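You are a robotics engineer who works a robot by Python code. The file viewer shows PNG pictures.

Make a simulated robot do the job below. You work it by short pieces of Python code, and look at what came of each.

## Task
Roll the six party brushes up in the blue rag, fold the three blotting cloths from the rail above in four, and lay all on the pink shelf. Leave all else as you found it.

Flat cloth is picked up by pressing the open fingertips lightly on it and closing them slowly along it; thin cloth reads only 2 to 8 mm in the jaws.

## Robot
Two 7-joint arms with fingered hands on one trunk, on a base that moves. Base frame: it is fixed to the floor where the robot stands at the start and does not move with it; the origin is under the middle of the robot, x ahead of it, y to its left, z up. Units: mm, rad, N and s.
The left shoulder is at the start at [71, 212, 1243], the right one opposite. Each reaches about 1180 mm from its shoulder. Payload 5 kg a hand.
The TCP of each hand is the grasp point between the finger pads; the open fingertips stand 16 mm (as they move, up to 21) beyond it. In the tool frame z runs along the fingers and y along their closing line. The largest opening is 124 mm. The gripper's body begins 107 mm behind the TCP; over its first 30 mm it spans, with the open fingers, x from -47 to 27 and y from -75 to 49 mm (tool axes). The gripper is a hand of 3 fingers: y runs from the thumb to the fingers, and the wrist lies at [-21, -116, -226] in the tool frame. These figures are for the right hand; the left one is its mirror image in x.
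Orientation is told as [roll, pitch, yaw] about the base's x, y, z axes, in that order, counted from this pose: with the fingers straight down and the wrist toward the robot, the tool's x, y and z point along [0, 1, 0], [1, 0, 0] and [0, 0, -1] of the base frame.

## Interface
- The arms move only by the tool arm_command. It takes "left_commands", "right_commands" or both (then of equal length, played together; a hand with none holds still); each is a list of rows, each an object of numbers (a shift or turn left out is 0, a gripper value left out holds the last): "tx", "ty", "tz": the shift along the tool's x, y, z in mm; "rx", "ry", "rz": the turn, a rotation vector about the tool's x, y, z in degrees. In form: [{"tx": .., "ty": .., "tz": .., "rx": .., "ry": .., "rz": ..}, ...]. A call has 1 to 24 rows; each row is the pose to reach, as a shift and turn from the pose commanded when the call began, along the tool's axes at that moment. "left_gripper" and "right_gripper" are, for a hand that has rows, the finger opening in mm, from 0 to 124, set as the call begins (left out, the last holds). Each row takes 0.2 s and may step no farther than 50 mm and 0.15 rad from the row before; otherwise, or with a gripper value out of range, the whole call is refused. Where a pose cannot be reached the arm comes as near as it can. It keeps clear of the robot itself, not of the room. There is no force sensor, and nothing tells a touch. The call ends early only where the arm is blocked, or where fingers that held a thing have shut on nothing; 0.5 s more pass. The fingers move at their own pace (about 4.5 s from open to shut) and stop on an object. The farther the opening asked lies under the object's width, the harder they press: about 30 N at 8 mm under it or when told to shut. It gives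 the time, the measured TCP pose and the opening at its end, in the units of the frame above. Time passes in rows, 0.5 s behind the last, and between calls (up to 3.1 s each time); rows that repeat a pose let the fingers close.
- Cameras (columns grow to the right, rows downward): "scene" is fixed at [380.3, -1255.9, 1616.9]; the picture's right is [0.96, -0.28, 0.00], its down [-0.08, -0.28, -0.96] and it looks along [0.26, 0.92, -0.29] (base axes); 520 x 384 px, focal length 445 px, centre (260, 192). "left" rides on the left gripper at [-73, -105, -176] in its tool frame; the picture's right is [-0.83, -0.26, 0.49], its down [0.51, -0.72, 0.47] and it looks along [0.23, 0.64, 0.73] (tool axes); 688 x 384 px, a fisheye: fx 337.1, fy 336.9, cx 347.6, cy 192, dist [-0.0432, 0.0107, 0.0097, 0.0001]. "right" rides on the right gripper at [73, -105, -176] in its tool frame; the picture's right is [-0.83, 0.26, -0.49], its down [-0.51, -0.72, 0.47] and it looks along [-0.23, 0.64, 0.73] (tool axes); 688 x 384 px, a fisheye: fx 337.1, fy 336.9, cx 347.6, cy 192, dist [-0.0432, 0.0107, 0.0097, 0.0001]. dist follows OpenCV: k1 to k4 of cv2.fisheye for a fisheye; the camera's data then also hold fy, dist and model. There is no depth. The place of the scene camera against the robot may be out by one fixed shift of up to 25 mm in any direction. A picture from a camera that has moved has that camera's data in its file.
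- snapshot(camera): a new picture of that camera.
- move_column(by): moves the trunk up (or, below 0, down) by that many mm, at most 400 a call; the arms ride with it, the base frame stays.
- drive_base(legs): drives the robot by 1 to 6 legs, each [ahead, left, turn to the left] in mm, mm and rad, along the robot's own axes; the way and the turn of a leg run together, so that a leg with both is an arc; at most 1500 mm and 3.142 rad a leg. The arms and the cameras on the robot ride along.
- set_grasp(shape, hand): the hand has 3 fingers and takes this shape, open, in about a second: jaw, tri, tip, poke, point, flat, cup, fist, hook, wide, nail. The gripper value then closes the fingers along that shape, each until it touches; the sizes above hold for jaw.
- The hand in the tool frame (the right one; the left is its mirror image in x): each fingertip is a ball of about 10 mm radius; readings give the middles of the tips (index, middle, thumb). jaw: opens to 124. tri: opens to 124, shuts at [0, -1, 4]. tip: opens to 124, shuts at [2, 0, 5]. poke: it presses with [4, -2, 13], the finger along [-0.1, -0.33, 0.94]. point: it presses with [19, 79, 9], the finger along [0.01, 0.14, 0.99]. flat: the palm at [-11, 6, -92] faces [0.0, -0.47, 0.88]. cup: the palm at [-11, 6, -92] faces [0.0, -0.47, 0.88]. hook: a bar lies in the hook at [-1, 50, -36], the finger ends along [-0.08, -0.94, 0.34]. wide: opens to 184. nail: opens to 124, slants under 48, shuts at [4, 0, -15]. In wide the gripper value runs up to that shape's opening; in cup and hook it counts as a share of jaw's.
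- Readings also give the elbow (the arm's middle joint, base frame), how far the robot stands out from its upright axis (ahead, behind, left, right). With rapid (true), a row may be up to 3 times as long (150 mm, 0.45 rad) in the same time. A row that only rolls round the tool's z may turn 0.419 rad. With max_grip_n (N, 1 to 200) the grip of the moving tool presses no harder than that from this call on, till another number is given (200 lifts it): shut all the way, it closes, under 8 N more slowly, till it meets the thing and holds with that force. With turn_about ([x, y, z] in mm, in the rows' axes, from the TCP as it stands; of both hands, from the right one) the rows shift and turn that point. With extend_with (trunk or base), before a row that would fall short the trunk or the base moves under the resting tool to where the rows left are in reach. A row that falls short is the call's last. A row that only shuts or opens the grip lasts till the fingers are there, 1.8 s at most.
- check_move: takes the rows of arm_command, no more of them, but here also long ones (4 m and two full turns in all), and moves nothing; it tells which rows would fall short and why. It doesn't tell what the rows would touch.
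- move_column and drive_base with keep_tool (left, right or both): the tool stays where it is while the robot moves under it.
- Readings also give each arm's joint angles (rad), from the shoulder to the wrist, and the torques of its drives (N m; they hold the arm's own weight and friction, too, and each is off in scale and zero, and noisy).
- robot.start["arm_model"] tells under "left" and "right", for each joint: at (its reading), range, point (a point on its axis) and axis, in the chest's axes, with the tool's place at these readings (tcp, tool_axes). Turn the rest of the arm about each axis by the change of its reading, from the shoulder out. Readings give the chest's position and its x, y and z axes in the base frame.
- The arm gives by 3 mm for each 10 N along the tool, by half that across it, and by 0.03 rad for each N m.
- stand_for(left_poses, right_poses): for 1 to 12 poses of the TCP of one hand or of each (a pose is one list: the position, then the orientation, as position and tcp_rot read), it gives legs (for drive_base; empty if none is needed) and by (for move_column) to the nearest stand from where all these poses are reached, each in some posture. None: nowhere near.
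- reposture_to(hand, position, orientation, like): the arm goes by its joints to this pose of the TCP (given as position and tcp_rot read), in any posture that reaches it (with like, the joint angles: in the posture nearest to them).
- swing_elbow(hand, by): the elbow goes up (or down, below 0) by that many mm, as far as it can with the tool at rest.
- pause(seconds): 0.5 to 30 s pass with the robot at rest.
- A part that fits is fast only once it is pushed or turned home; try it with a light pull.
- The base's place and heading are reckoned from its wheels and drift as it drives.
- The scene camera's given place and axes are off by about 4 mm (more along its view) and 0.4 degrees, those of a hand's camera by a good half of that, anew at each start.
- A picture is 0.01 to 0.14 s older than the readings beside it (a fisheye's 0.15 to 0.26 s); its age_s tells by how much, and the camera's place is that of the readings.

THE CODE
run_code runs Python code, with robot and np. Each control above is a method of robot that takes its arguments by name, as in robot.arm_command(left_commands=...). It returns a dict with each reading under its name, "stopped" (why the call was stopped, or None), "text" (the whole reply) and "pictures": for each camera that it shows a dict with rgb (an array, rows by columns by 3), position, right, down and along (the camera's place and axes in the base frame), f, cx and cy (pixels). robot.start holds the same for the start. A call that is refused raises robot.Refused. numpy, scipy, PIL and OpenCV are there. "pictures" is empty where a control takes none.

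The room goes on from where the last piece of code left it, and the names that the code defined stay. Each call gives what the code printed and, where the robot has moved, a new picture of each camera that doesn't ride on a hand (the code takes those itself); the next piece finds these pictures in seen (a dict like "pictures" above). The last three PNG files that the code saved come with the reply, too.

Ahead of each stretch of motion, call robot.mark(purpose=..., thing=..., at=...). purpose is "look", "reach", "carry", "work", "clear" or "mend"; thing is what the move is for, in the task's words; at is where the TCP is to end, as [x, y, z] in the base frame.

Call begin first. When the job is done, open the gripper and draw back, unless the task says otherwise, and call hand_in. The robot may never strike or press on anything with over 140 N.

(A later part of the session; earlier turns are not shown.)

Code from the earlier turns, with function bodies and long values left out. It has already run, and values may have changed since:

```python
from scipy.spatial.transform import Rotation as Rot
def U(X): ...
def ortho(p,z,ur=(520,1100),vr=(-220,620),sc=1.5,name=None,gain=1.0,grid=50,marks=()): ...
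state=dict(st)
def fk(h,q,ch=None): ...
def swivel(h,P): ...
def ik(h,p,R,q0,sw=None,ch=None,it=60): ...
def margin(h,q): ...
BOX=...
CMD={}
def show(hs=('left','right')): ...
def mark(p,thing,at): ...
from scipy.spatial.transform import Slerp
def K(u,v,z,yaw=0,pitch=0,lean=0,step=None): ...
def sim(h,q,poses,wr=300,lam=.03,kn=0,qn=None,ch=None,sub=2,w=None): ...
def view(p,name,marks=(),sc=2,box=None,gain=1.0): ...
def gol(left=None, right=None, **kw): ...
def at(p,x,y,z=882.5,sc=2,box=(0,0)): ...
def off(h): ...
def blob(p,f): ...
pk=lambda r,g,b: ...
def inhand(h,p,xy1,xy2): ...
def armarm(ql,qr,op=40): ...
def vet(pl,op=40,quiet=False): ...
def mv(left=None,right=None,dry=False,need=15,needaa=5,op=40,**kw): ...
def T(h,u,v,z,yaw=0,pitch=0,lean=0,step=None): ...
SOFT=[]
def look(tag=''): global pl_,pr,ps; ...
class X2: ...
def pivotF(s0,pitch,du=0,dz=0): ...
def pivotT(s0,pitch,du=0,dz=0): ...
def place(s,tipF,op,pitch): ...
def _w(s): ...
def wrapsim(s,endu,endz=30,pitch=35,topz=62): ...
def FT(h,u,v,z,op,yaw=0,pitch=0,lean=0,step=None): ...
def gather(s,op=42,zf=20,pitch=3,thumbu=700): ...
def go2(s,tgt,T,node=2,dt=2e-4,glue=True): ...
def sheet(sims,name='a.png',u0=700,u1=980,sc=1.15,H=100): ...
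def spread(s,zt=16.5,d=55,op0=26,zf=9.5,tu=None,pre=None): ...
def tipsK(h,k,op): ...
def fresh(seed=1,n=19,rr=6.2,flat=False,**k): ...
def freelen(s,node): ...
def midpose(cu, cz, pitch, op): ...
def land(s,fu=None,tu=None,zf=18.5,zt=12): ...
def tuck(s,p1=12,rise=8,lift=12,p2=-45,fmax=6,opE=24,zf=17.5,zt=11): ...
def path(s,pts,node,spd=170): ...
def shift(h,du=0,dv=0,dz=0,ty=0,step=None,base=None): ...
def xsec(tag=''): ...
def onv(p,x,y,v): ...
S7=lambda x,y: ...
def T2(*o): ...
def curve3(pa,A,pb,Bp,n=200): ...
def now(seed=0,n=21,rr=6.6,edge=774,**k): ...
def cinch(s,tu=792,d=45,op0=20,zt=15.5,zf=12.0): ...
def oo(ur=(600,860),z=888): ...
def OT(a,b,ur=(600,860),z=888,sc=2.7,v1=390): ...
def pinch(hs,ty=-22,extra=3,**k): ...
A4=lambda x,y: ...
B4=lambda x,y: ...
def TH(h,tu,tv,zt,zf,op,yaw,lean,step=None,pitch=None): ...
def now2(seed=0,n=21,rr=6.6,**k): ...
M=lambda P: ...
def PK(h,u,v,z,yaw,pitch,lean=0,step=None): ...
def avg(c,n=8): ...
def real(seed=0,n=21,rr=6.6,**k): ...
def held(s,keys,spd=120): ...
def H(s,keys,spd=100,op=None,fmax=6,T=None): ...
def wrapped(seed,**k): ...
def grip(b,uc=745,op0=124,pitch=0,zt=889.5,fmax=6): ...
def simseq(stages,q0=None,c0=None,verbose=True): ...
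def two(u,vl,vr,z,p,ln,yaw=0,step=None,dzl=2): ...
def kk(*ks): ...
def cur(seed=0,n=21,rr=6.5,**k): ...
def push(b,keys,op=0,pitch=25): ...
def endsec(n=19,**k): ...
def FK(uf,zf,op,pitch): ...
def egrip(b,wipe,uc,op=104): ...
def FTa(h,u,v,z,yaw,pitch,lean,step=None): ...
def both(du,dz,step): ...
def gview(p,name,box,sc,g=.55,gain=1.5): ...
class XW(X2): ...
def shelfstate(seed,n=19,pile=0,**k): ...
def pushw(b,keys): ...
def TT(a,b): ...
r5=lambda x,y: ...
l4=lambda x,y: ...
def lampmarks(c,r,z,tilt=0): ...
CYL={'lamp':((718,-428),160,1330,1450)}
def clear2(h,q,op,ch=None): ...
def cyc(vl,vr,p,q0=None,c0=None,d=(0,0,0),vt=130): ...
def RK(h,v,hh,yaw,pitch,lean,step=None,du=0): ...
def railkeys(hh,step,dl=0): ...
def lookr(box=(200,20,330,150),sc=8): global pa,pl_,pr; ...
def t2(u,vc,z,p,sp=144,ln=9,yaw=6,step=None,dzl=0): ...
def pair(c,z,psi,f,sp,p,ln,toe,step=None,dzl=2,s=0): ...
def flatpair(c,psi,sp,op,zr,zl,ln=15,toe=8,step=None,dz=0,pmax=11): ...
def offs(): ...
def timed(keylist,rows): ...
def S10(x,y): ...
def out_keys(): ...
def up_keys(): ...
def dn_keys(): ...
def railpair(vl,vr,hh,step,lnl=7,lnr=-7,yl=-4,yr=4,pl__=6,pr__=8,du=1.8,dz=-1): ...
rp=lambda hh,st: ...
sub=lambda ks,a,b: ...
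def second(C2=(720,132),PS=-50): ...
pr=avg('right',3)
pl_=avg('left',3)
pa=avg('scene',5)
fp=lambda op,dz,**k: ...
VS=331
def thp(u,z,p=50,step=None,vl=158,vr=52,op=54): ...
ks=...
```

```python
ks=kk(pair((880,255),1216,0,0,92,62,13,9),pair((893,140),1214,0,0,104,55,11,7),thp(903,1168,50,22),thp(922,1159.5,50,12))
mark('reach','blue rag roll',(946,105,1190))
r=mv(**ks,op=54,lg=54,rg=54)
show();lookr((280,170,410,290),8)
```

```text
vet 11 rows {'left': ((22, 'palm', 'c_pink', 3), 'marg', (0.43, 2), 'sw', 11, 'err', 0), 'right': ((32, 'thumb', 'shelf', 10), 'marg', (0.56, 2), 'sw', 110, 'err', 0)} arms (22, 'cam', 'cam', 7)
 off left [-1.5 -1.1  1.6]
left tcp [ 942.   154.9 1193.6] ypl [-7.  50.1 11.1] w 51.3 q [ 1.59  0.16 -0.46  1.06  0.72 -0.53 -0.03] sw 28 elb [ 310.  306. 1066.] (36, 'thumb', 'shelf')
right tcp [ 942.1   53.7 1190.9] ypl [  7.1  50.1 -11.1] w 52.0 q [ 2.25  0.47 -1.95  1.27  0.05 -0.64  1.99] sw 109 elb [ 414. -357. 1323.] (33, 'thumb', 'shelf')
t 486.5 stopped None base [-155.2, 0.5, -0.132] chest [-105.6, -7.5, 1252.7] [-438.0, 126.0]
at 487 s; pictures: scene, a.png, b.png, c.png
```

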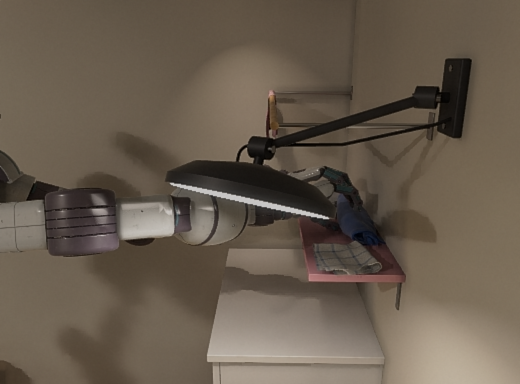

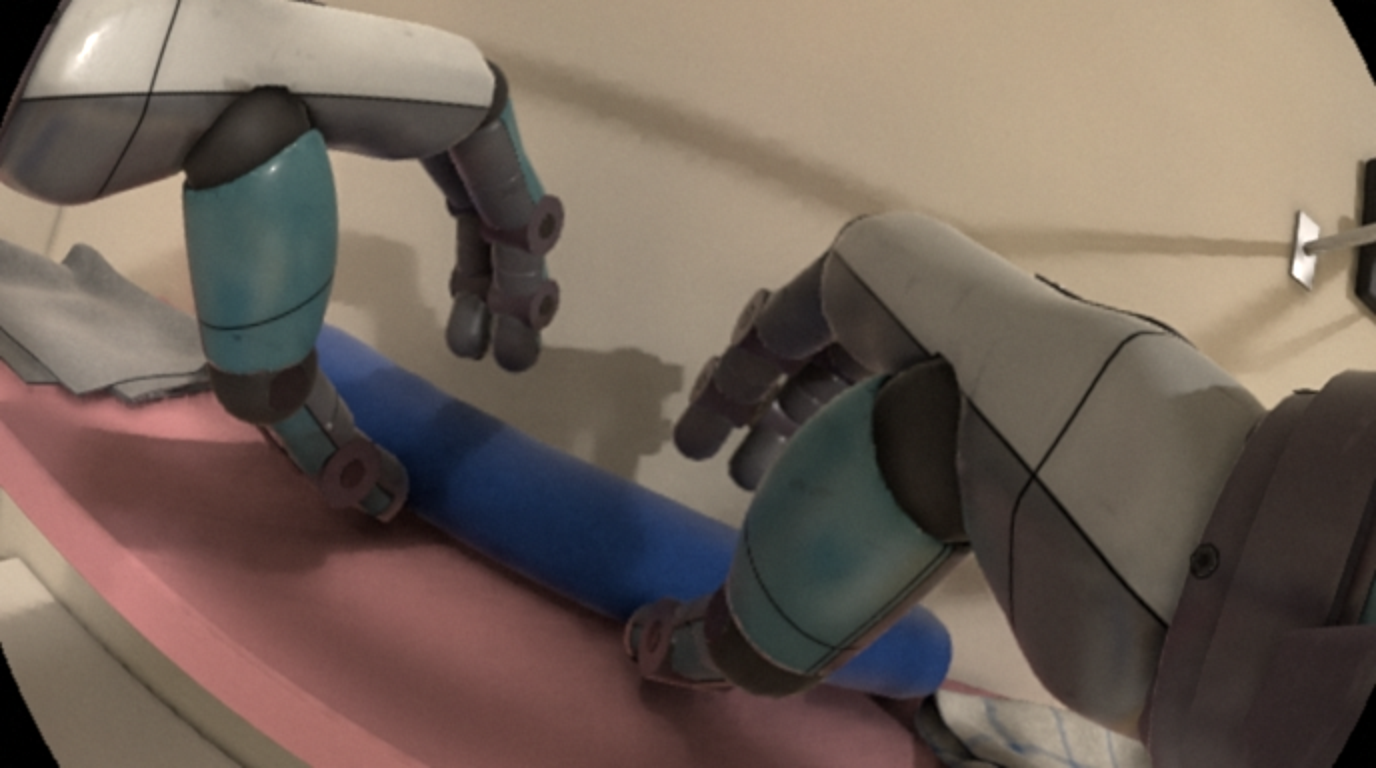

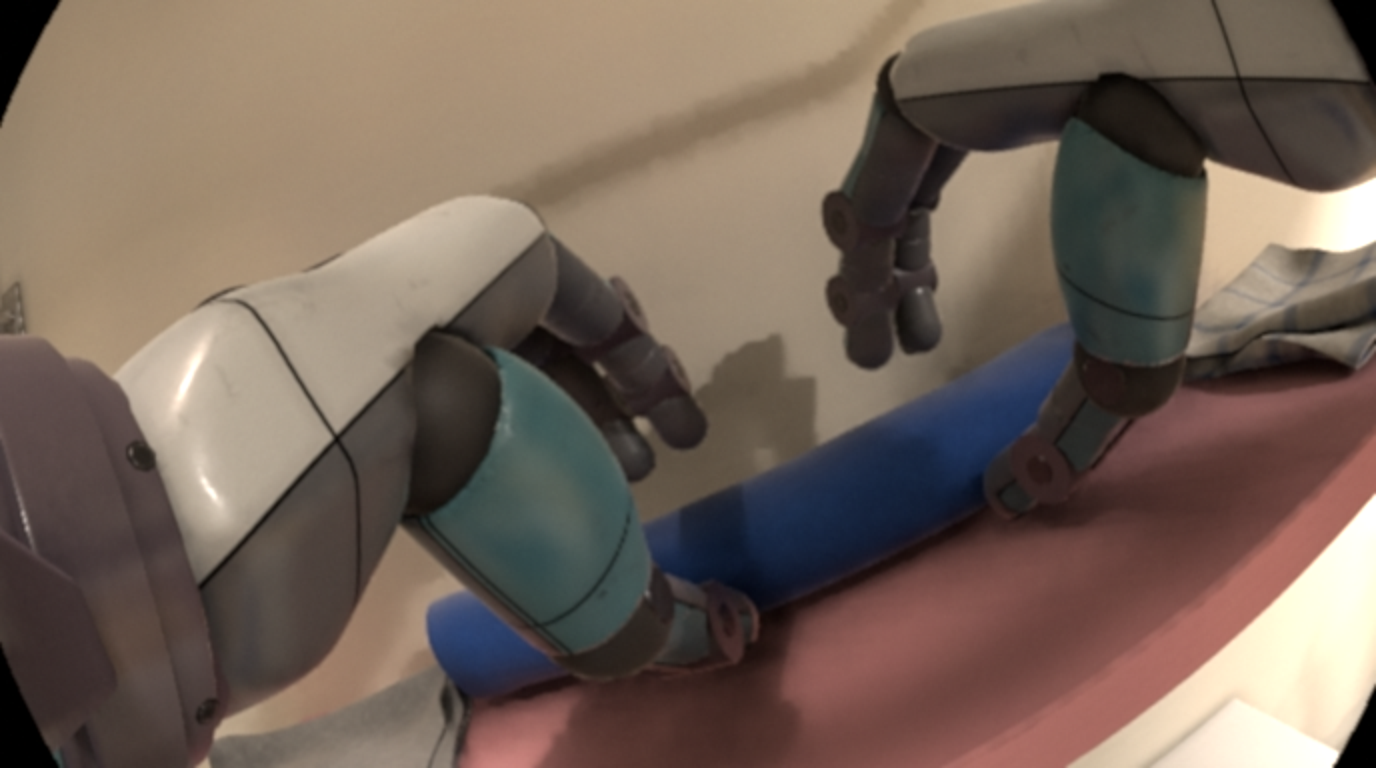

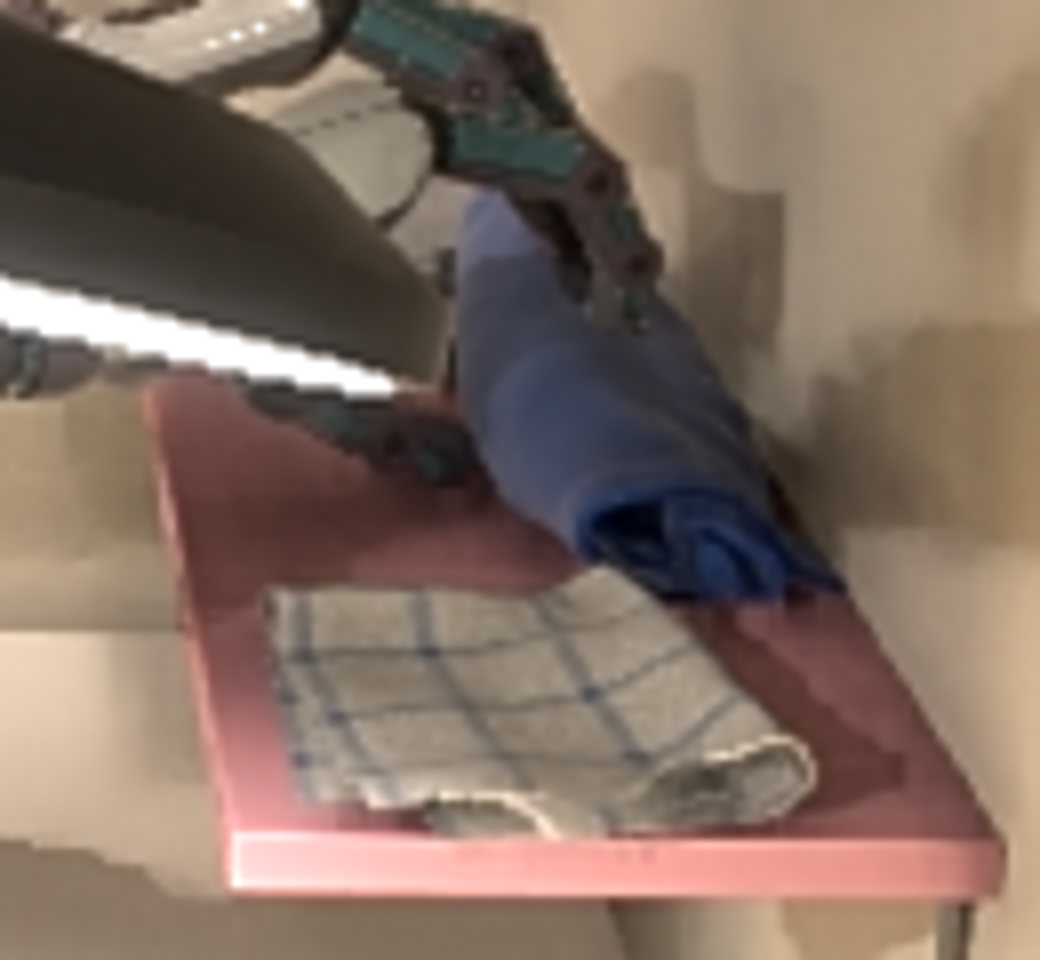

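```python
P0=(pr,pl_,pa)
mark('work','blue rag roll',(977,105,1190))
r=mv(**kk(thp(956,1158.5,50,5)),op=54,smooth=.6)
print(offs());lookr((280,170,410,290),8)
```

```text
vet 8 rows {'left': ((33, 'thumb', 'shelf', 5), 'marg', (0.52, 2), 'sw', 29, 'err', 0), 'right': ((31, 'thumb', 'shelf', 5), 'marg', (0.61, 3), 'sw', 110, 'err', 0)} arms (22, 'cam', 'cam', 0)
 off left [-2.3 -1.   1.9]
 off right [-1.6  0.6  1.8]
[array([-2.3, -1. ,  1.9]), array([-1.6,  0.6,  1.8])]
at 489 s; pictures: scene, a.png, b.png, c.png
```

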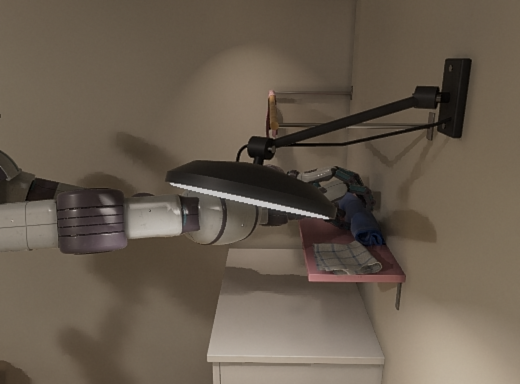

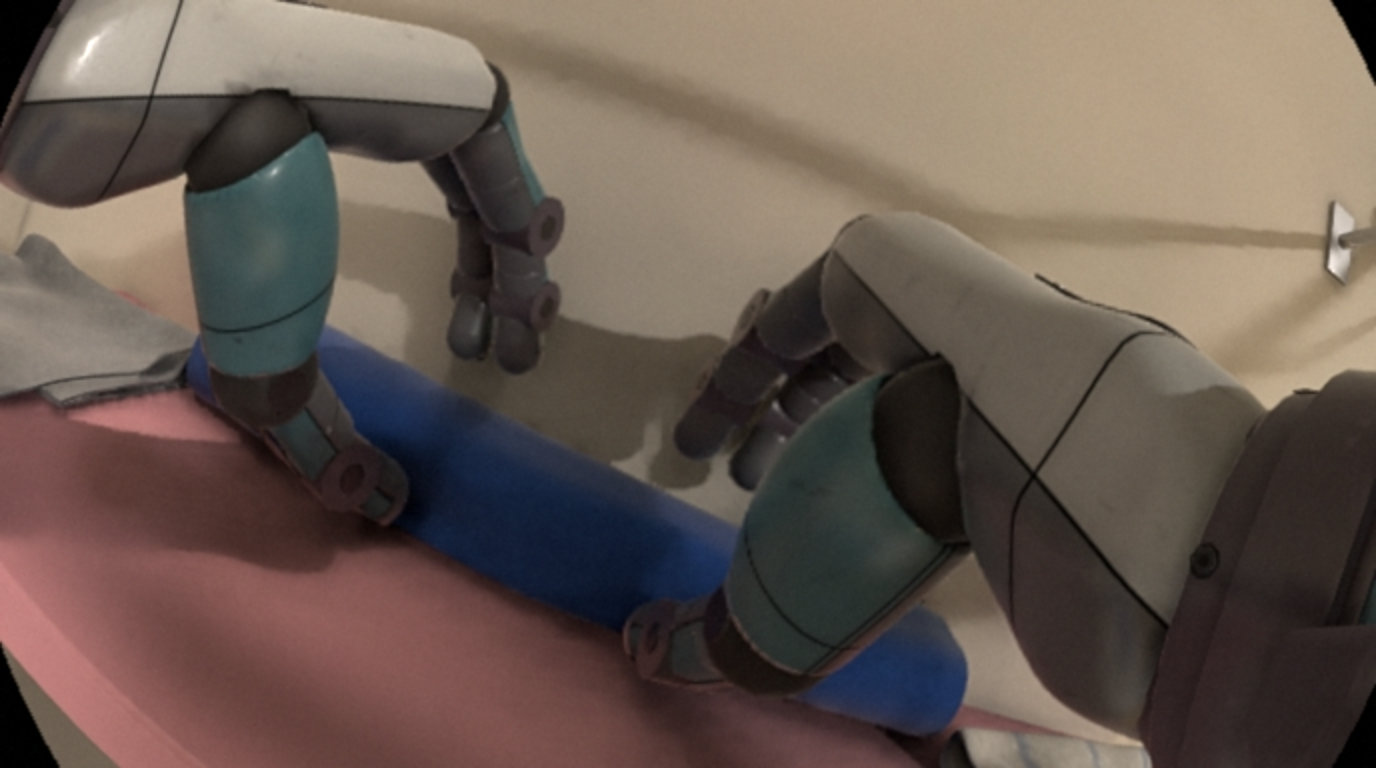

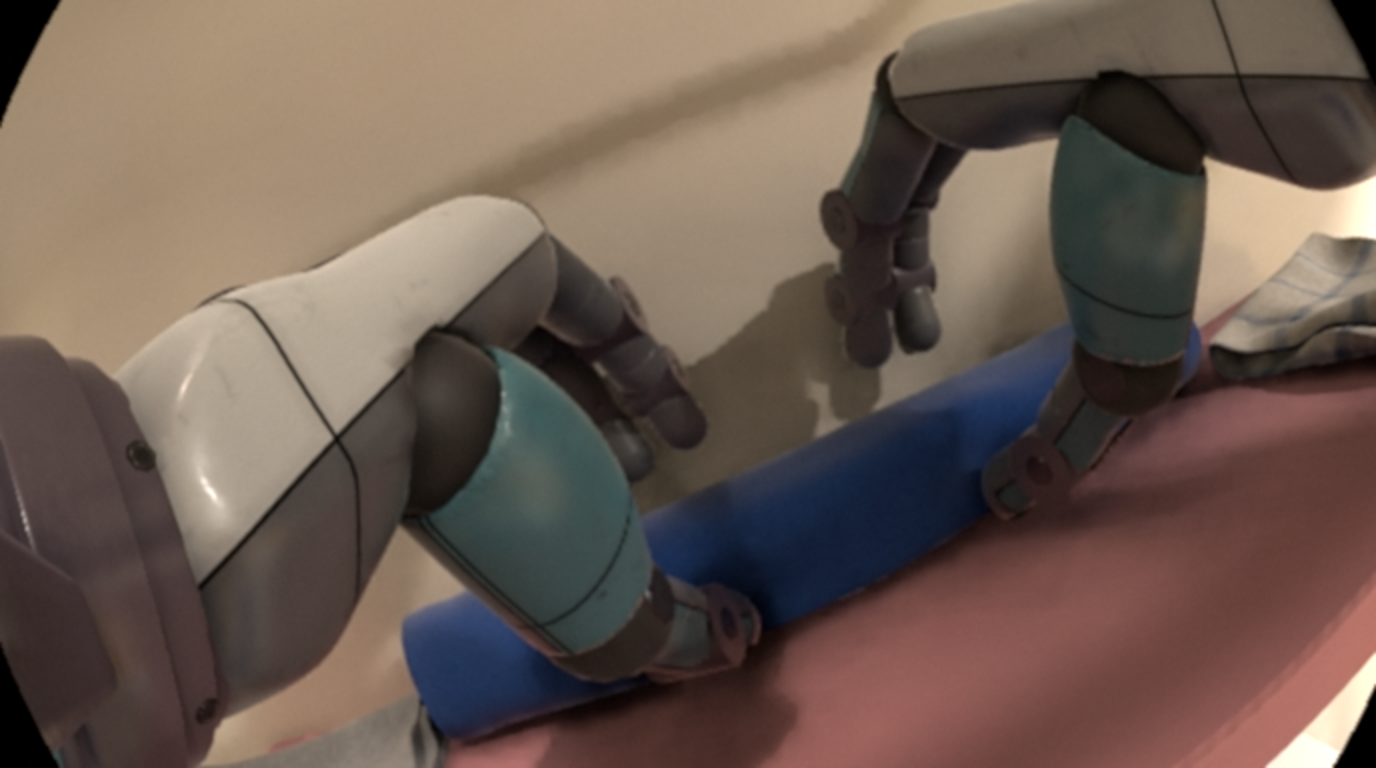

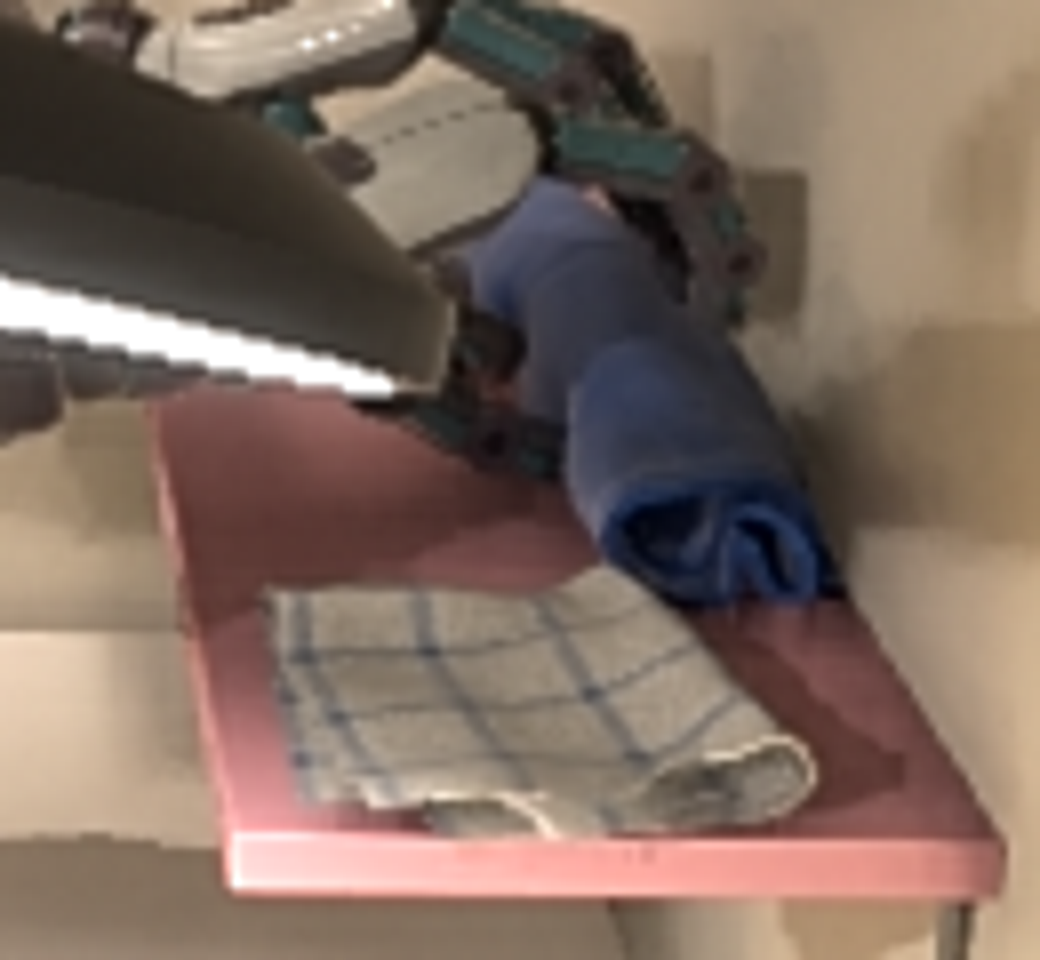

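```python
show()
q0=np.array(state['left_joint angles'])
for vl,ln,y in [(500,0,0),(490,0,0),(490,-5,5),(490,-8,8),(480,0,0),(480,-5,5),(505,-10,8)]:
    k=railpair(vl,350,3,None,lnl=ln,yl=y,pl__=6,pr__=28)[0]
    row=[]
    for s in (0,15,30,45,60,75):
        qq=q0
        for t in np.linspace(0,1,8):
            pp=CMD['left'][0]*(1-t)+k[0]*t;RR=Slerp([0,1],Rot.from_matrix([CMD['left'][1],k[1]]))(t).as_matrix()
            qq,e=ik('left',pp,RR,qq,28+(s-28)*t)
        c=clear2('left',qq,36);row.append((s,c[0],c[1][:3],c[2][:5],round(float(margin('left',qq).min()),2),int(margin('left',qq).argmin())+1))
    print(vl,ln,y,row)
```

```text
left tcp [ 975.3  155.  1192.9] ypl [-7.  50.1 11.1] w 53.4 q [ 1.67  0.12 -0.5   0.88  0.85 -0.45 -0.15] sw 29 elb [ 327.  290. 1101.] (23, 'thumb', 'roll')
right tcp [ 976.    54.6 1190.8] ypl [  7.1  50.1 -11.1] w 53.9 q [ 2.23  0.42 -1.95  1.12  0.05 -0.55  2.  ] sw 110 elb [ 420. -331. 1315.] (21, 'thumb', 'roll')
t 488.8 stopped None base [-155.2, 0.5, -0.132] chest [-105.7, -7.2, 1252.5] [-438.0, 126.0]
500 0 0 [(0, -18, 'wri', 'leftw', 0.18, 4), (15, -5, 'wri', 'leftw', -0.16, 3), (30, 5, 'wri', 'leftw', -0.18, 4), (45, -26, 'wri', 'leftw', -0.08, 4), (60, -10, 'wri', 'leftw', 0.12, 4), (75, -6, 'wri', 'leftw', 0.1, 4)]
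490 0 0 [(0, 3, 'wri', 'leftw', 0.28, 4), (15, 3, 'wri', 'leftw', 0.28, 4), (30, 3, 'wri', 'leftw', 0.28, 4), (45, 3, 'wri', 'leftw', 0.28, 4), (60, 2, 'wri', 'leftw', 0.28, 4), (75, 2, 'wri', 'leftw', 0.28, 4)]
490 -5 5 [(0, 35, 'wri', 'leftw', 0.4, 6), (15, 35, 'wri', 'leftw', 0.42, 6), (30, 34, 'wri', 'leftw', 0.45, 6), (45, 34, 'wri', 'leftw', 0.46, 4), (60, 34, 'wri', 'leftw', 0.46, 4), (75, 34, 'wri', 'leftw', 0.43, 1)]
490 -8 8 [(0, 54, 'wri', 'leftw', 0.39, 6), (15, 54, 'wri', 'leftw', 0.4, 6), (30, 53, 'wri', 'leftw', 0.43, 6), (45, 53, 'wri', 'leftw', 0.48, 6), (60, 53, 'wri', 'leftw', 0.51, 1), (75, 53, 'wri', 'leftw', 0.44, 1)]
480 0 0 [(0, 13, 'wri', 'leftw', 0.36, 4), (15, 13, 'wri', 'leftw', 0.36, 4), (30, 12, 'wri', 'leftw', 0.36, 4), (45, 12, 'wri', 'leftw', 0.36, 4), (60, 12, 'wri', 'leftw', 0.36, 4), (75, 12, 'wri', 'leftw', 0.36, 4)]
480 -5 5 [(0, 45, 'wri', 'leftw', 0.38, 6), (15, 44, 'wri', 'leftw', 0.4, 6), (30, 44, 'wri', 'leftw', 0.43, 6), (45, 44, 'wri', 'leftw', 0.48, 6), (60, 44, 'wri', 'leftw', 0.5, 4), (75, 44, 'wri', 'leftw', 0.44, 1)]
505 -10 8 [(0, 47, 'wri', 'leftw', 0.42, 6), (15, 47, 'wri', 'leftw', 0.43, 6), (30, 46, 'wri', 'leftw', 0.45, 6), (45, 46, 'wri', 'leftw', 0.48, 4), (60, 46, 'wri', 'leftw', 0.48, 4), (75, 46, 'wri', 'leftw', 0.44, 1)]
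at 489 s; pictures: none, as the robot has not moved
```

```python
def lp(u,vl,vr,z,pL,pR,lnl=-7,lnr=-13,yl=6,yr=7,step=None,dur=0,dzr=0): return K(u,vl,z+2,yl,pL,lnl,step),K(u+dur,vr,z+dzr,yr,pR,lnr,step)
VL,VR=500,346
rp=lambda hh,step:railpair(VL,VR,hh,step,lnl=-7,lnr=-10,yl=5,yr=4,pl__=6,pr__=35)
s1=kk(thp(925,1162,50,14),pair((850,110),1212,0,0,112,55,10,6),lp(700,250,110,1250,55,55,4,-12,-2,7),lp(635,440,290,1375,47,52,-4,-13,4,7),lp(685,VL,VR,1518,28,44,-7,-12,5,5,dur=-6,dzr=-4),lp(741,VL,VR,1530,12,36,-7,-10,5,4,dur=-18,dzr=-6),rp(22,12))
s2=kk(rp(3,6),rp(27,4))
s3=kk(lp(737,VL-2,VR-7,1568,15,32,-6,-12,5,5,dur=-8,dzr=-3),lp(712,VL-15,VR-24,1618,26,31,-3,-11,2,6),lp(666,VL-60,VR-69,1603,31,31,3,-9,-2,6),pair((648,270),1480,0,0,163,35,9,6))
q,c=simseq([(s1,36,(0,0,0)),(s2,30,(0,0,0)),(s3,10,(0,0,0))])
```

```text
left 32 (-4, 'elbow', 'leftwall', 20) marg (0.3, 4) sw 23 err 0 [ 2.44  0.28 -0.49  0.34  0.51 -1.51 -0.24]
   right 32 (36, 'thumb', 'shelf', 0) marg (0.35, 1) sw 108 err 0 [ 2.58 -0.05 -1.61  0.97  0.96 -1.14  1.28]
   arms (-11, 'fore', 'cam')
   left 11 (32, 'wrist', 'leftwall', 1) marg (0.24, 4) sw 23 err 0 [ 2.48  0.26 -0.49  0.28  0.51 -1.49 -0.26]
   right 11 (63, 'palm', 'c_pink', 3) marg (0.36, 2) sw 108 err 0 [ 2.58 -0.05 -1.61  0.97  0.96 -1.15  1.28]
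   arms (-10, 'fore', 'cam')
   left 13 (27, 'wrist', 'leftwall', 4) marg (0.32, 4) sw 14 err 0 [ 1.81  0.43 -0.12  1.57  0.82 -1.58  0.13]
   right 13 (98, 'palm', 'c_pink', 0) marg (0.26, 1) sw 105 err 0 [ 2.63  0.37 -1.58  1.61  0.94 -1.29  1.43]
   arms (-8, 'fore', 'cam')
at 489 s; pictures: none, as the robot has not moved
```

```python
ql,qr=simseq([(s1,36,(0,0,0))],verbose=False)[0].values()
res=[]
import itertools
for VL_,lnl,yl,lnr,yr,pR in itertools.product((492,500),(-3,-7),(0,5),(-10,-18),(4,12),(28,35)):
    k=railpair(VL_,344,10,None,lnl=lnl,lnr=lnr,yl=yl,yr=yr,pl__=6,pr__=pR)
    a=sim('left',ql,[k[0][:2]]*3)[-1];b=sim('right',qr,[k[1][:2]]*3)[-1]
    w=clear2('left',a,36)[0];aa=armarm(a,b,36)
    res.append((min(w,aa[0]+8),VL_,lnl,yl,lnr,yr,pR,w,aa))
for r_ in sorted(res,reverse=True)[:24]: print(r_)
```

```text
(40, 492, -7, 5, -18, 12, 35, 40, (35, 'fore', 'cam'))
(40, 492, -7, 5, -18, 12, 28, 40, (33, 'fore', 'cam'))
(32, 500, -7, 5, -18, 12, 35, 32, (39, 'fore', 'cam'))
(32, 500, -7, 5, -18, 12, 28, 32, (38, 'fore', 'cam'))
(28, 492, -7, 0, -18, 12, 35, 28, (41, 'fore', 'cam'))
(28, 492, -7, 0, -18, 12, 28, 28, (41, 'fore', 'cam'))
(27, 492, -7, 0, -10, 12, 35, 28, (19, 'fore', 'cam'))
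(26, 492, -7, 0, -18, 4, 35, 28, (18, 'fore', 'cam'))
(25, 500, -7, 5, -10, 12, 35, 32, (17, 'fore', 'cam'))
(25, 492, -3, 5, -10, 12, 35, 25, (21, 'fore', 'cam'))
(25, 492, -3, 5, -10, 12, 28, 25, (19, 'fore', 'cam'))
(25, 492, -3, 5, -18, 12, 35, 25, (43, 'fore', 'cam'))
(25, 492, -3, 5, -18, 12, 28, 25, (44, 'fore', 'cam'))
(25, 492, -3, 5, -18, 4, 35, 25, (21, 'fore', 'cam'))
(25, 492, -3, 5, -18, 4, 28, 25, (20, 'fore', 'cam'))
(25, 492, -7, 0, -18, 4, 28, 28, (17, 'fore', 'cam'))
(24, 492, -7, 0, -10, 12, 28, 28, (16, 'fore', 'cam'))
(23, 500, -7, 5, -18, 4, 35, 32, (15, 'fore', 'cam'))
(22, 500, -7, 5, -18, 4, 28, 32, (14, 'fore', 'cam'))
(21, 500, -7, 5, -10, 12, 28, 32, (13, 'fore', 'cam'))
(20, 500, -7, 0, -10, 12, 35, 20, (22, 'fore', 'cam'))
(20, 500, -7, 0, -10, 12, 28, 20, (22, 'fore', 'cam'))
(20, 500, -7, 0, -18, 12, 35, 20, (45, 'fore', 'cam'))
(20, 500, -7, 0, -18, 12, 28, 20, (46, 'fore', 'cam'))
at 489 s; pictures: none, as the robot has not moved
```

```python
VL,VR=496,341
LL,LR,YL,YR=-8,-19,0,3
rp=lambda hh,step:railpair(VL,VR,hh,step,lnl=LL,lnr=LR,yl=YL,yr=YR,pl__=6,pr__=35)
s1=kk(thp(925,1162,50,14),pair((850,110),1212,0,0,112,55,10,6),lp(715,215,75,1260,54,55,6,-11,-4,6),lp(665,300,145,1385,44,50,0,-14,0,5),lp(690,440,285,1515,27,44,-6,-18,2,5,dur=-8,dzr=-4),lp(738,VL-3,VR-3,1530,12,36,LL,LR,YL,YR,dur=-18,dzr=-6),rp(22,12))
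s2=kk(rp(3,6),rp(27,4))
s3=kk(lp(737,VL-3,VR-7,1566,15,33,LL,LR,YL,YR+1,dur=-8,dzr=-3),lp(714,VL-35,VR-42,1616,26,31,-4,-15,0,6),lp(668,VL-110,VR-118,1603,31,31,3,-11,-3,6),pair((655,190),1480,0,0,163,35,9,6))
q,c=simseq([(s1,36,(0,0,0)),(s2,30,(0,0,0)),(s3,10,(0,0,0))])
pl,Q=mv(**s1,op=36,dry=True)
```

```text
left 29 (28, 'wrist', 'leftwall', 28) marg (0.3, 4) sw 22 err 0 [ 2.45  0.28 -0.48  0.33  0.55 -1.51 -0.32]
   right 29 (36, 'thumb', 'shelf', 0) marg (0.32, 1) sw 110 err 0 [ 2.59  0.04 -1.66  1.07  0.99 -1.02  1.41]
   arms (16, 'fore', 'cam')
   left 11 (28, 'wrist', 'leftwall', 0) marg (0.24, 4) sw 22 err 0 [ 2.48  0.27 -0.48  0.27  0.54 -1.49 -0.34]
   right 11 (58, 'palm', 'c_pink', 3) marg (0.37, 1) sw 110 err 0 [ 2.6   0.04 -1.66  1.07  1.   -1.02  1.41]
   arms (14, 'fore', 'cam')
   left 14 (29, 'wrist', 'leftwall', 0) marg (0.33, 4) sw 17 err 0 [ 1.82  0.35 -0.19  1.63  0.74 -1.59  0.23]
   right 14 (92, 'palm', 'c_pink', 0) marg (0.22, 1) sw 106 err 0 [ 2.7   0.52 -1.67  1.71  0.99 -1.21  1.42]
   arms (19, 'cam', 'cam')
 vet 23 rows {'left': ((28, 'wrist', 'leftwall', 22), 'marg', (0.3, 4), 'sw', 22, 'err', 0), 'right': ((36, 'thumb', 'shelf', 0), 'marg', (0.32, 1), 'sw', 110, 'err', 0)} arms (16, 'fore', 'cam', 22)
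 check: every row is in reach
left fingertips at the last pose, as now bent (base frame): [[891.0, 236.0, 1501.0], [898.0, 258.0, 1504.0], [823.0, 265.0, 1495.0]]
right fingertips at the last pose, as now bent (base frame): [[835.0, 111.0, 1517.0], [834.0, 87.0, 1510.0], [775.0, 117.0, 1472.0]]
at 489 s; pictures: scene
```

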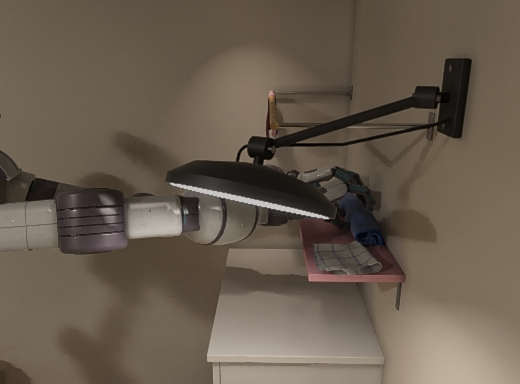

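```python
def tipclear(pl,op):
    out={}
    for h in pl:
        m=1 if h=='right' else -1;best=[]
        for i,(p,R) in enumerate(pl[h]):
            d=1e9
            for t,r_ in (([9*m,op/2+10,4],10),([-16*m,op/2+10,5],10),([0,-op/2-10,3],10),([-4*m,op/2+22,-25],14),([-4*m,op*.3+38,-65],16),([0,-op/2-22,-22],13),([0,-op*.3-40,-60],19)):
                X=U(p+R@np.array(t));dr=np.hypot(X[0]-748,X[2]-1477)-10-r_
                if 'c_pink' in BOX and X[1]>295 and 1335<X[2]<1477: dr=min(dr,abs(X[0]-748)-20-r_)
                d=min(d,dr)
            best.append(round(d))
        out[h]=best
    return out
print(tipclear(pl,40))
def robust(Q,sws=(10,30,45,60),op=36):
    for s in sws:
        o=[]
        for q in Q:
            p,R,P,A=fk('left',q);s0=swivel('left',P);qq=q
            for t in np.linspace(s0,s,4): qq,e=ik('left',p,R,qq,t)
            o.append(clear2('left',qq,op)[0])
        print(s,o)
robust(Q['left']);print([round(swivel('left',fk('left',q)[2])) for q in Q['left']])
```

```text
{'left': [269, 259, 244, 216, 186, 161, 139, 126, 115, 96, 76, 17, 24, 21, 14, 19, 27, 33, 34, 34, 26, 19, 16], 'right': [270, 261, 245, 217, 188, 163, 142, 128, 118, 100, 81, 71, 57, 45, 30, 24, 31, 36, 34, 31, 23, 16, 5]}
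10 [38, 39, 42, 46, 60, 67, 55, 57, 71, 77, 80, 87, 89, 84, 85, 94, 89, 69, 45, 32, 30, 29, 29]
30 [38, 39, 42, 46, 60, 67, 55, 57, 71, 70, 58, 47, 37, 29, 23, 20, 23, 35, 45, 31, 29, 28, 28]
45 [38, 39, 42, 46, 60, 67, 50, 32, 17, 5, -4, -13, -20, -24, -24, -21, -13, 7, 45, 31, 29, 28, 28]
60 [38, 39, 42, 46, 54, 30, 8, -12, -29, -40, -48, -54, -58, -57, -53, -45, -32, -7, 39, 31, 29, 28, 28]
[29, 28, 28, 26, 25, 24, 24, 24, 24, 25, 25, 25, 25, 25, 25, 24, 23, 23, 22, 22, 22, 22, 22]
at 489 s; pictures: none, as the robot has not moved
```

```python
s1a=kk(thp(925,1162,50,14),pair((850,110),1212,0,0,112,55,10,6),lp(715,190,55,1260,54,55,6,-11,-4,6),lp(662,235,80,1385,44,50,2,-13,-2,5),lp(690,325,170,1522,27,44,-4,-17,0,5,dur=-8,dzr=-4))
s1b=kk(lp(726,440,285,1538,16,38,-7,-19,0,4,dur=-14,dzr=-4),lp(740,VL-2,VR-2,1529,11,36,LL,LR,YL,YR,dur=-19,dzr=-5,step=26),rp(24,12))
pl,Q=mv(**{h:s1a[h]+s1b[h] for h in s1a},op=36,dry=True)
print(tipclear(pl,40));robust(Q['left'],(30,45));print([round(swivel('left',fk('left',q)[2])) for q in Q['left']])
```

```text
vet 25 rows {'left': ((28, 'wrist', 'leftwall', 24), 'marg', (0.28, 4), 'sw', 21, 'err', 0), 'right': ((36, 'thumb', 'shelf', 0), 'marg', (0.26, 1), 'sw', 113, 'err', 0)} arms (15, 'fore', 'cam', 24)
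 check: every row is in reach
left fingertips at the last pose, as now bent (base frame): [[891.0, 236.0, 1503.0], [897.0, 258.0, 1506.0], [823.0, 265.0, 1497.0]]
right fingertips at the last pose, as now bent (base frame): [[834.0, 112.0, 1519.0], [833.0, 88.0, 1512.0], [774.0, 118.0, 1474.0]]
{'left': [269, 260, 244, 217, 188, 162, 140, 125, 114, 94, 74, 65, 48, 34, 22, 31, 41, 42, 44, 44, 41, 35, 27, 20, 17], 'right': [271, 261, 246, 219, 190, 164, 142, 128, 117, 97, 79, 68, 53, 37, 26, 34, 44, 45, 46, 45, 40, 33, 24, 17, 15]}
30 [38, 39, 42, 46, 59, 72, 65, 72, 88, 85, 77, 70, 65, 63, 64, 68, 70, 69, 74, 68, 46, 32, 29, 28, 28]
45 [38, 39, 42, 46, 59, 72, 55, 41, 28, 19, 13, 7, 5, 8, 14, 24, 32, 38, 51, 66, 45, 31, 29, 28, 28]
[29, 28, 28, 26, 25, 24, 23, 23, 23, 24, 24, 24, 25, 25, 24, 24, 24, 23, 22, 22, 21, 21, 21, 21, 21]
at 489 s; pictures: scene
```

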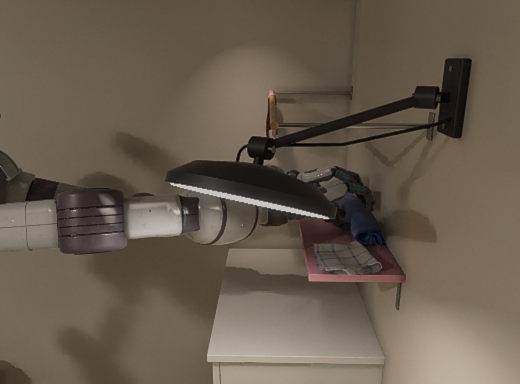

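```python
mark('reach','pink blotting cloth',(745,418,1505))
r=mv(**s1a,op=40,lg=38,rg=38)
show();lookr((280,170,410,290),8)
```

```text
vet 17 rows {'left': ((37, 'thumb', 'shelf', 0), 'marg', (0.32, 6), 'sw', 24, 'err', 0), 'right': ((35, 'thumb', 'shelf', 0), 'marg', (0.25, 1), 'sw', 110, 'err', 0)} arms (19, 'cam', 'cam', 4)
 off left [-2.3 -0.6  1.2]
left tcp [ 687.7  324.4 1525.2] ypl [ 0.  27.  -3.9] w 37.5 q [ 2.04  0.38 -0.39  1.39  0.59 -1.67  0.18] sw 28 elb [ 299.  410. 1278.] (80, 'elbow', 'leftwall')
right tcp [ 680.6  170.2 1518.4] ypl [  5.1  44.  -17.1] w 38.7 q [ 2.67  0.44 -1.67  1.62  0.82 -1.06  1.54] sw 107 elb [ 340. -356. 1505.] (101, 'knuckle', 'rail')
t 493.5 stopped None base [-155.1, 0.5, -0.132] chest [-105.3, -7.5, 1252.6] [-438.0, 126.0]
at 494 s; pictures: scene, a.png, b.png, c.png
```

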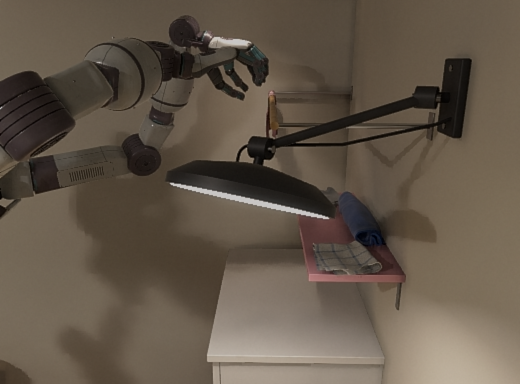

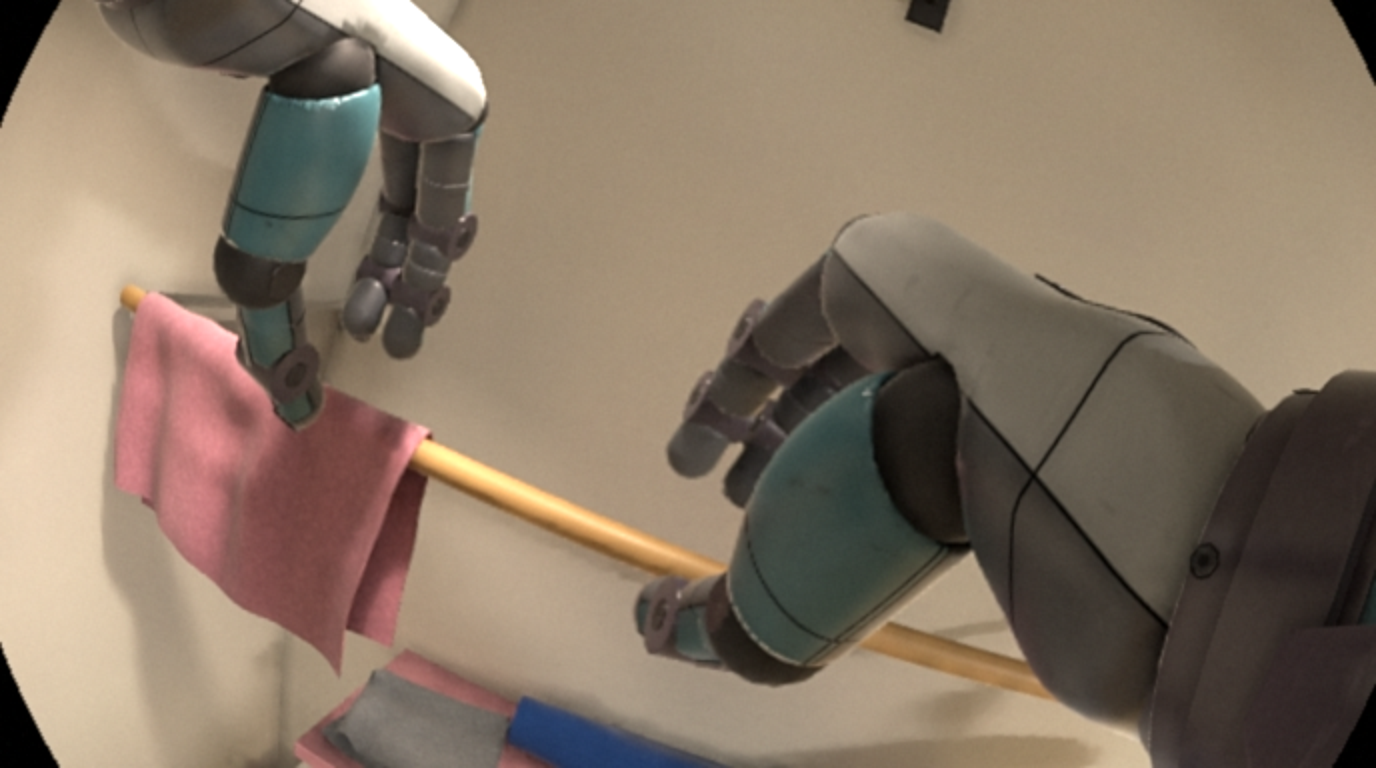

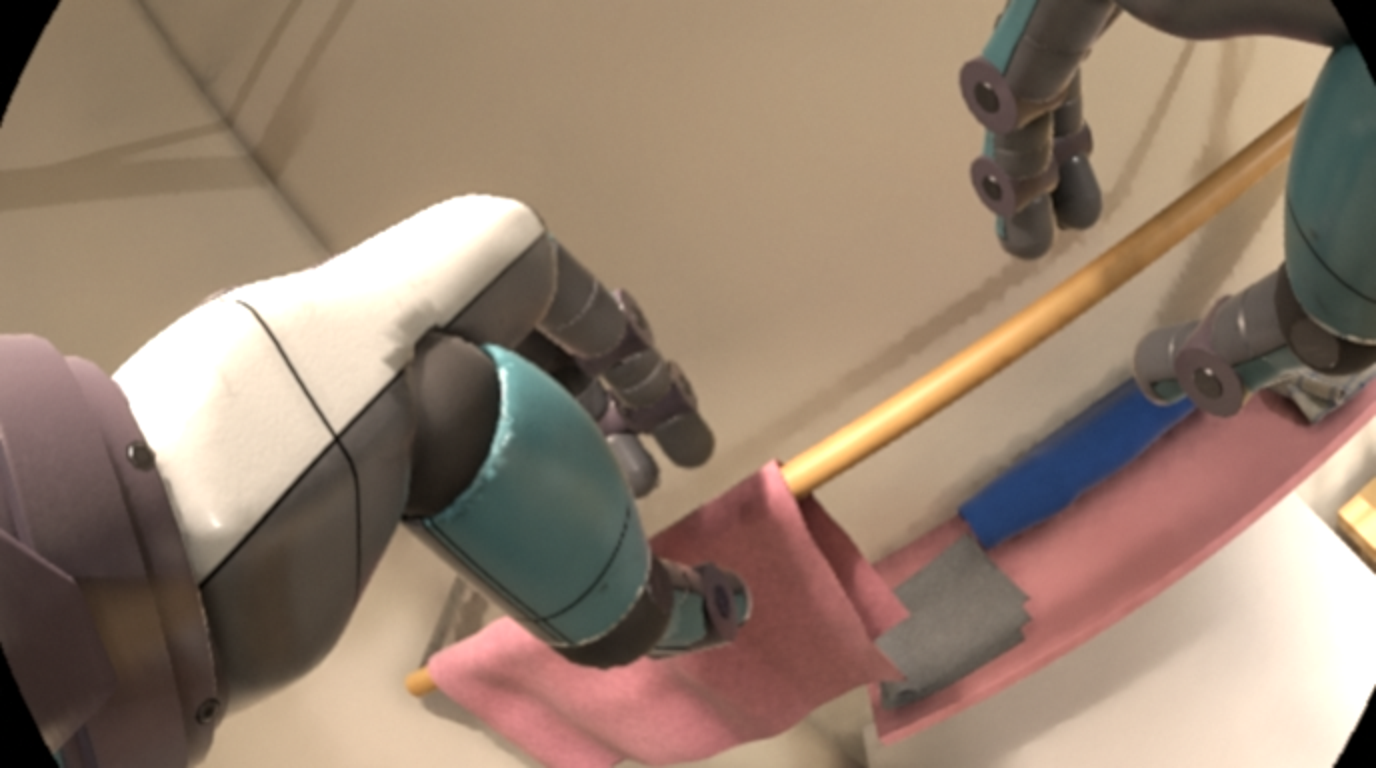

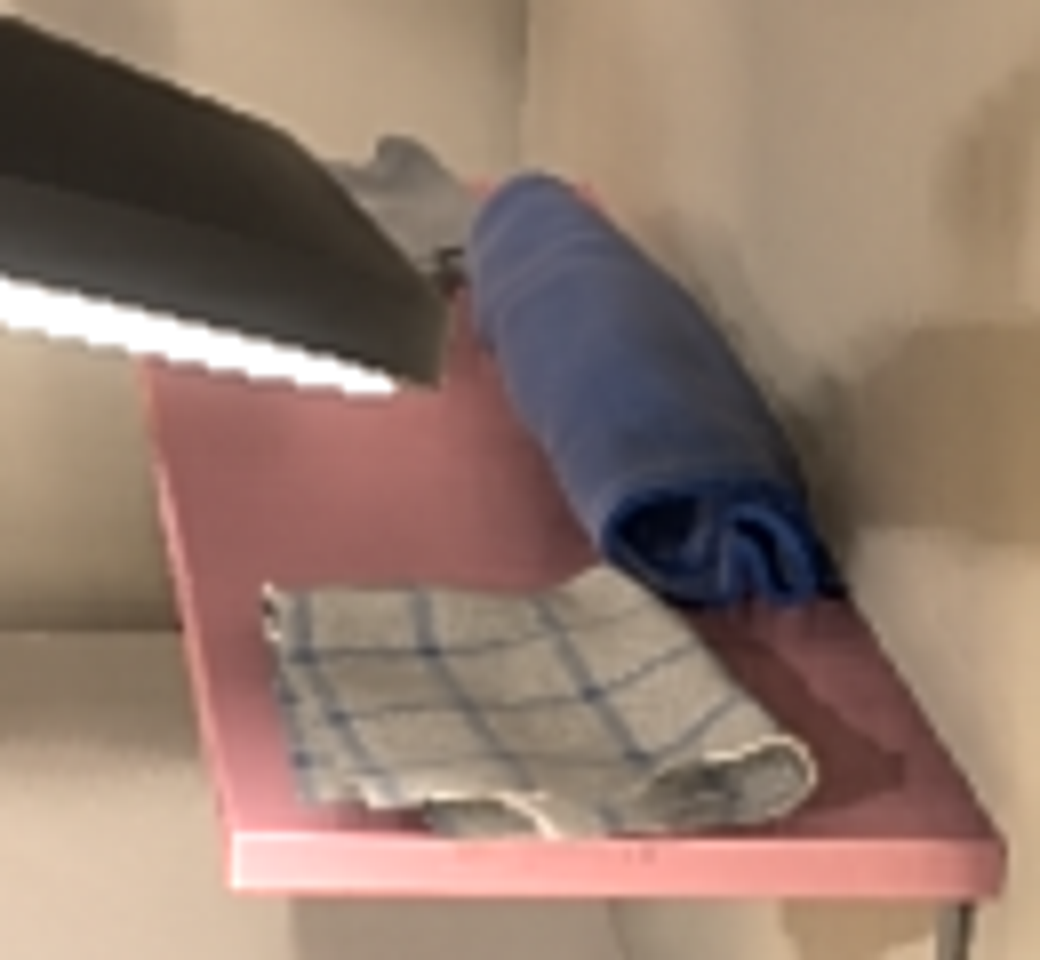

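```python
print('top right',TT((429,430),(777,461)),'top left',TT((150,294),(432,660)),'rail end',TT((128,296),(414,685)))
print('front corner',TT((339,677),(905,679)),'back corner',TT((391,646),(911,616)))
ortho(pl_,1155,ur=(800,1060),vr=(-120,450),sc=2.2,name='a.png',gain=1.5);ortho(pr,1155,ur=(800,1060),vr=(-120,450),sc=2.2,name='b.png',gain=1.5);
pl,Q=mv(**s1b,op=38,dry=True);print(tipclear(pl,38))
```

```text
top right (array([ 754.,  307., 1488.]), array([2., 2.])) top left (array([ 755.,  549., 1483.]), array([0.8, 0.8])) rail end (array([ 757.,  583., 1472.]), array([2.7, 2.7]))
front corner (array([ 741.,  324., 1330.]), array([2.4, 2.4])) back corner (array([ 760.,  304., 1356.]), array([2.9, 2.9]))
 vet 10 rows {'left': ((28, 'wrist', 'leftwall', 8), 'marg', (0.29, 4), 'sw', 24, 'err', 0), 'right': ((75, 'palm', 'c_pink', 9), 'marg', (0.3, 1), 'sw', 109, 'err', 0)} arms (16, 'fore', 'cam', 9)
 check: every row is in reach
left fingertips at the last pose, as now bent (base frame): [[883.0, 238.0, 1502.0], [891.0, 260.0, 1506.0], [830.0, 262.0, 1498.0]]
right fingertips at the last pose, as now bent (base frame): [[828.0, 113.0, 1514.0], [827.0, 89.0, 1507.0], [780.0, 116.0, 1480.0]]
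{'left': [43, 42, 43, 44, 43, 39, 33, 25, 19, 16], 'right': [45, 44, 45, 45, 43, 38, 31, 22, 16, 14]}
at 494 s; pictures: scene, a.png, b.png
```

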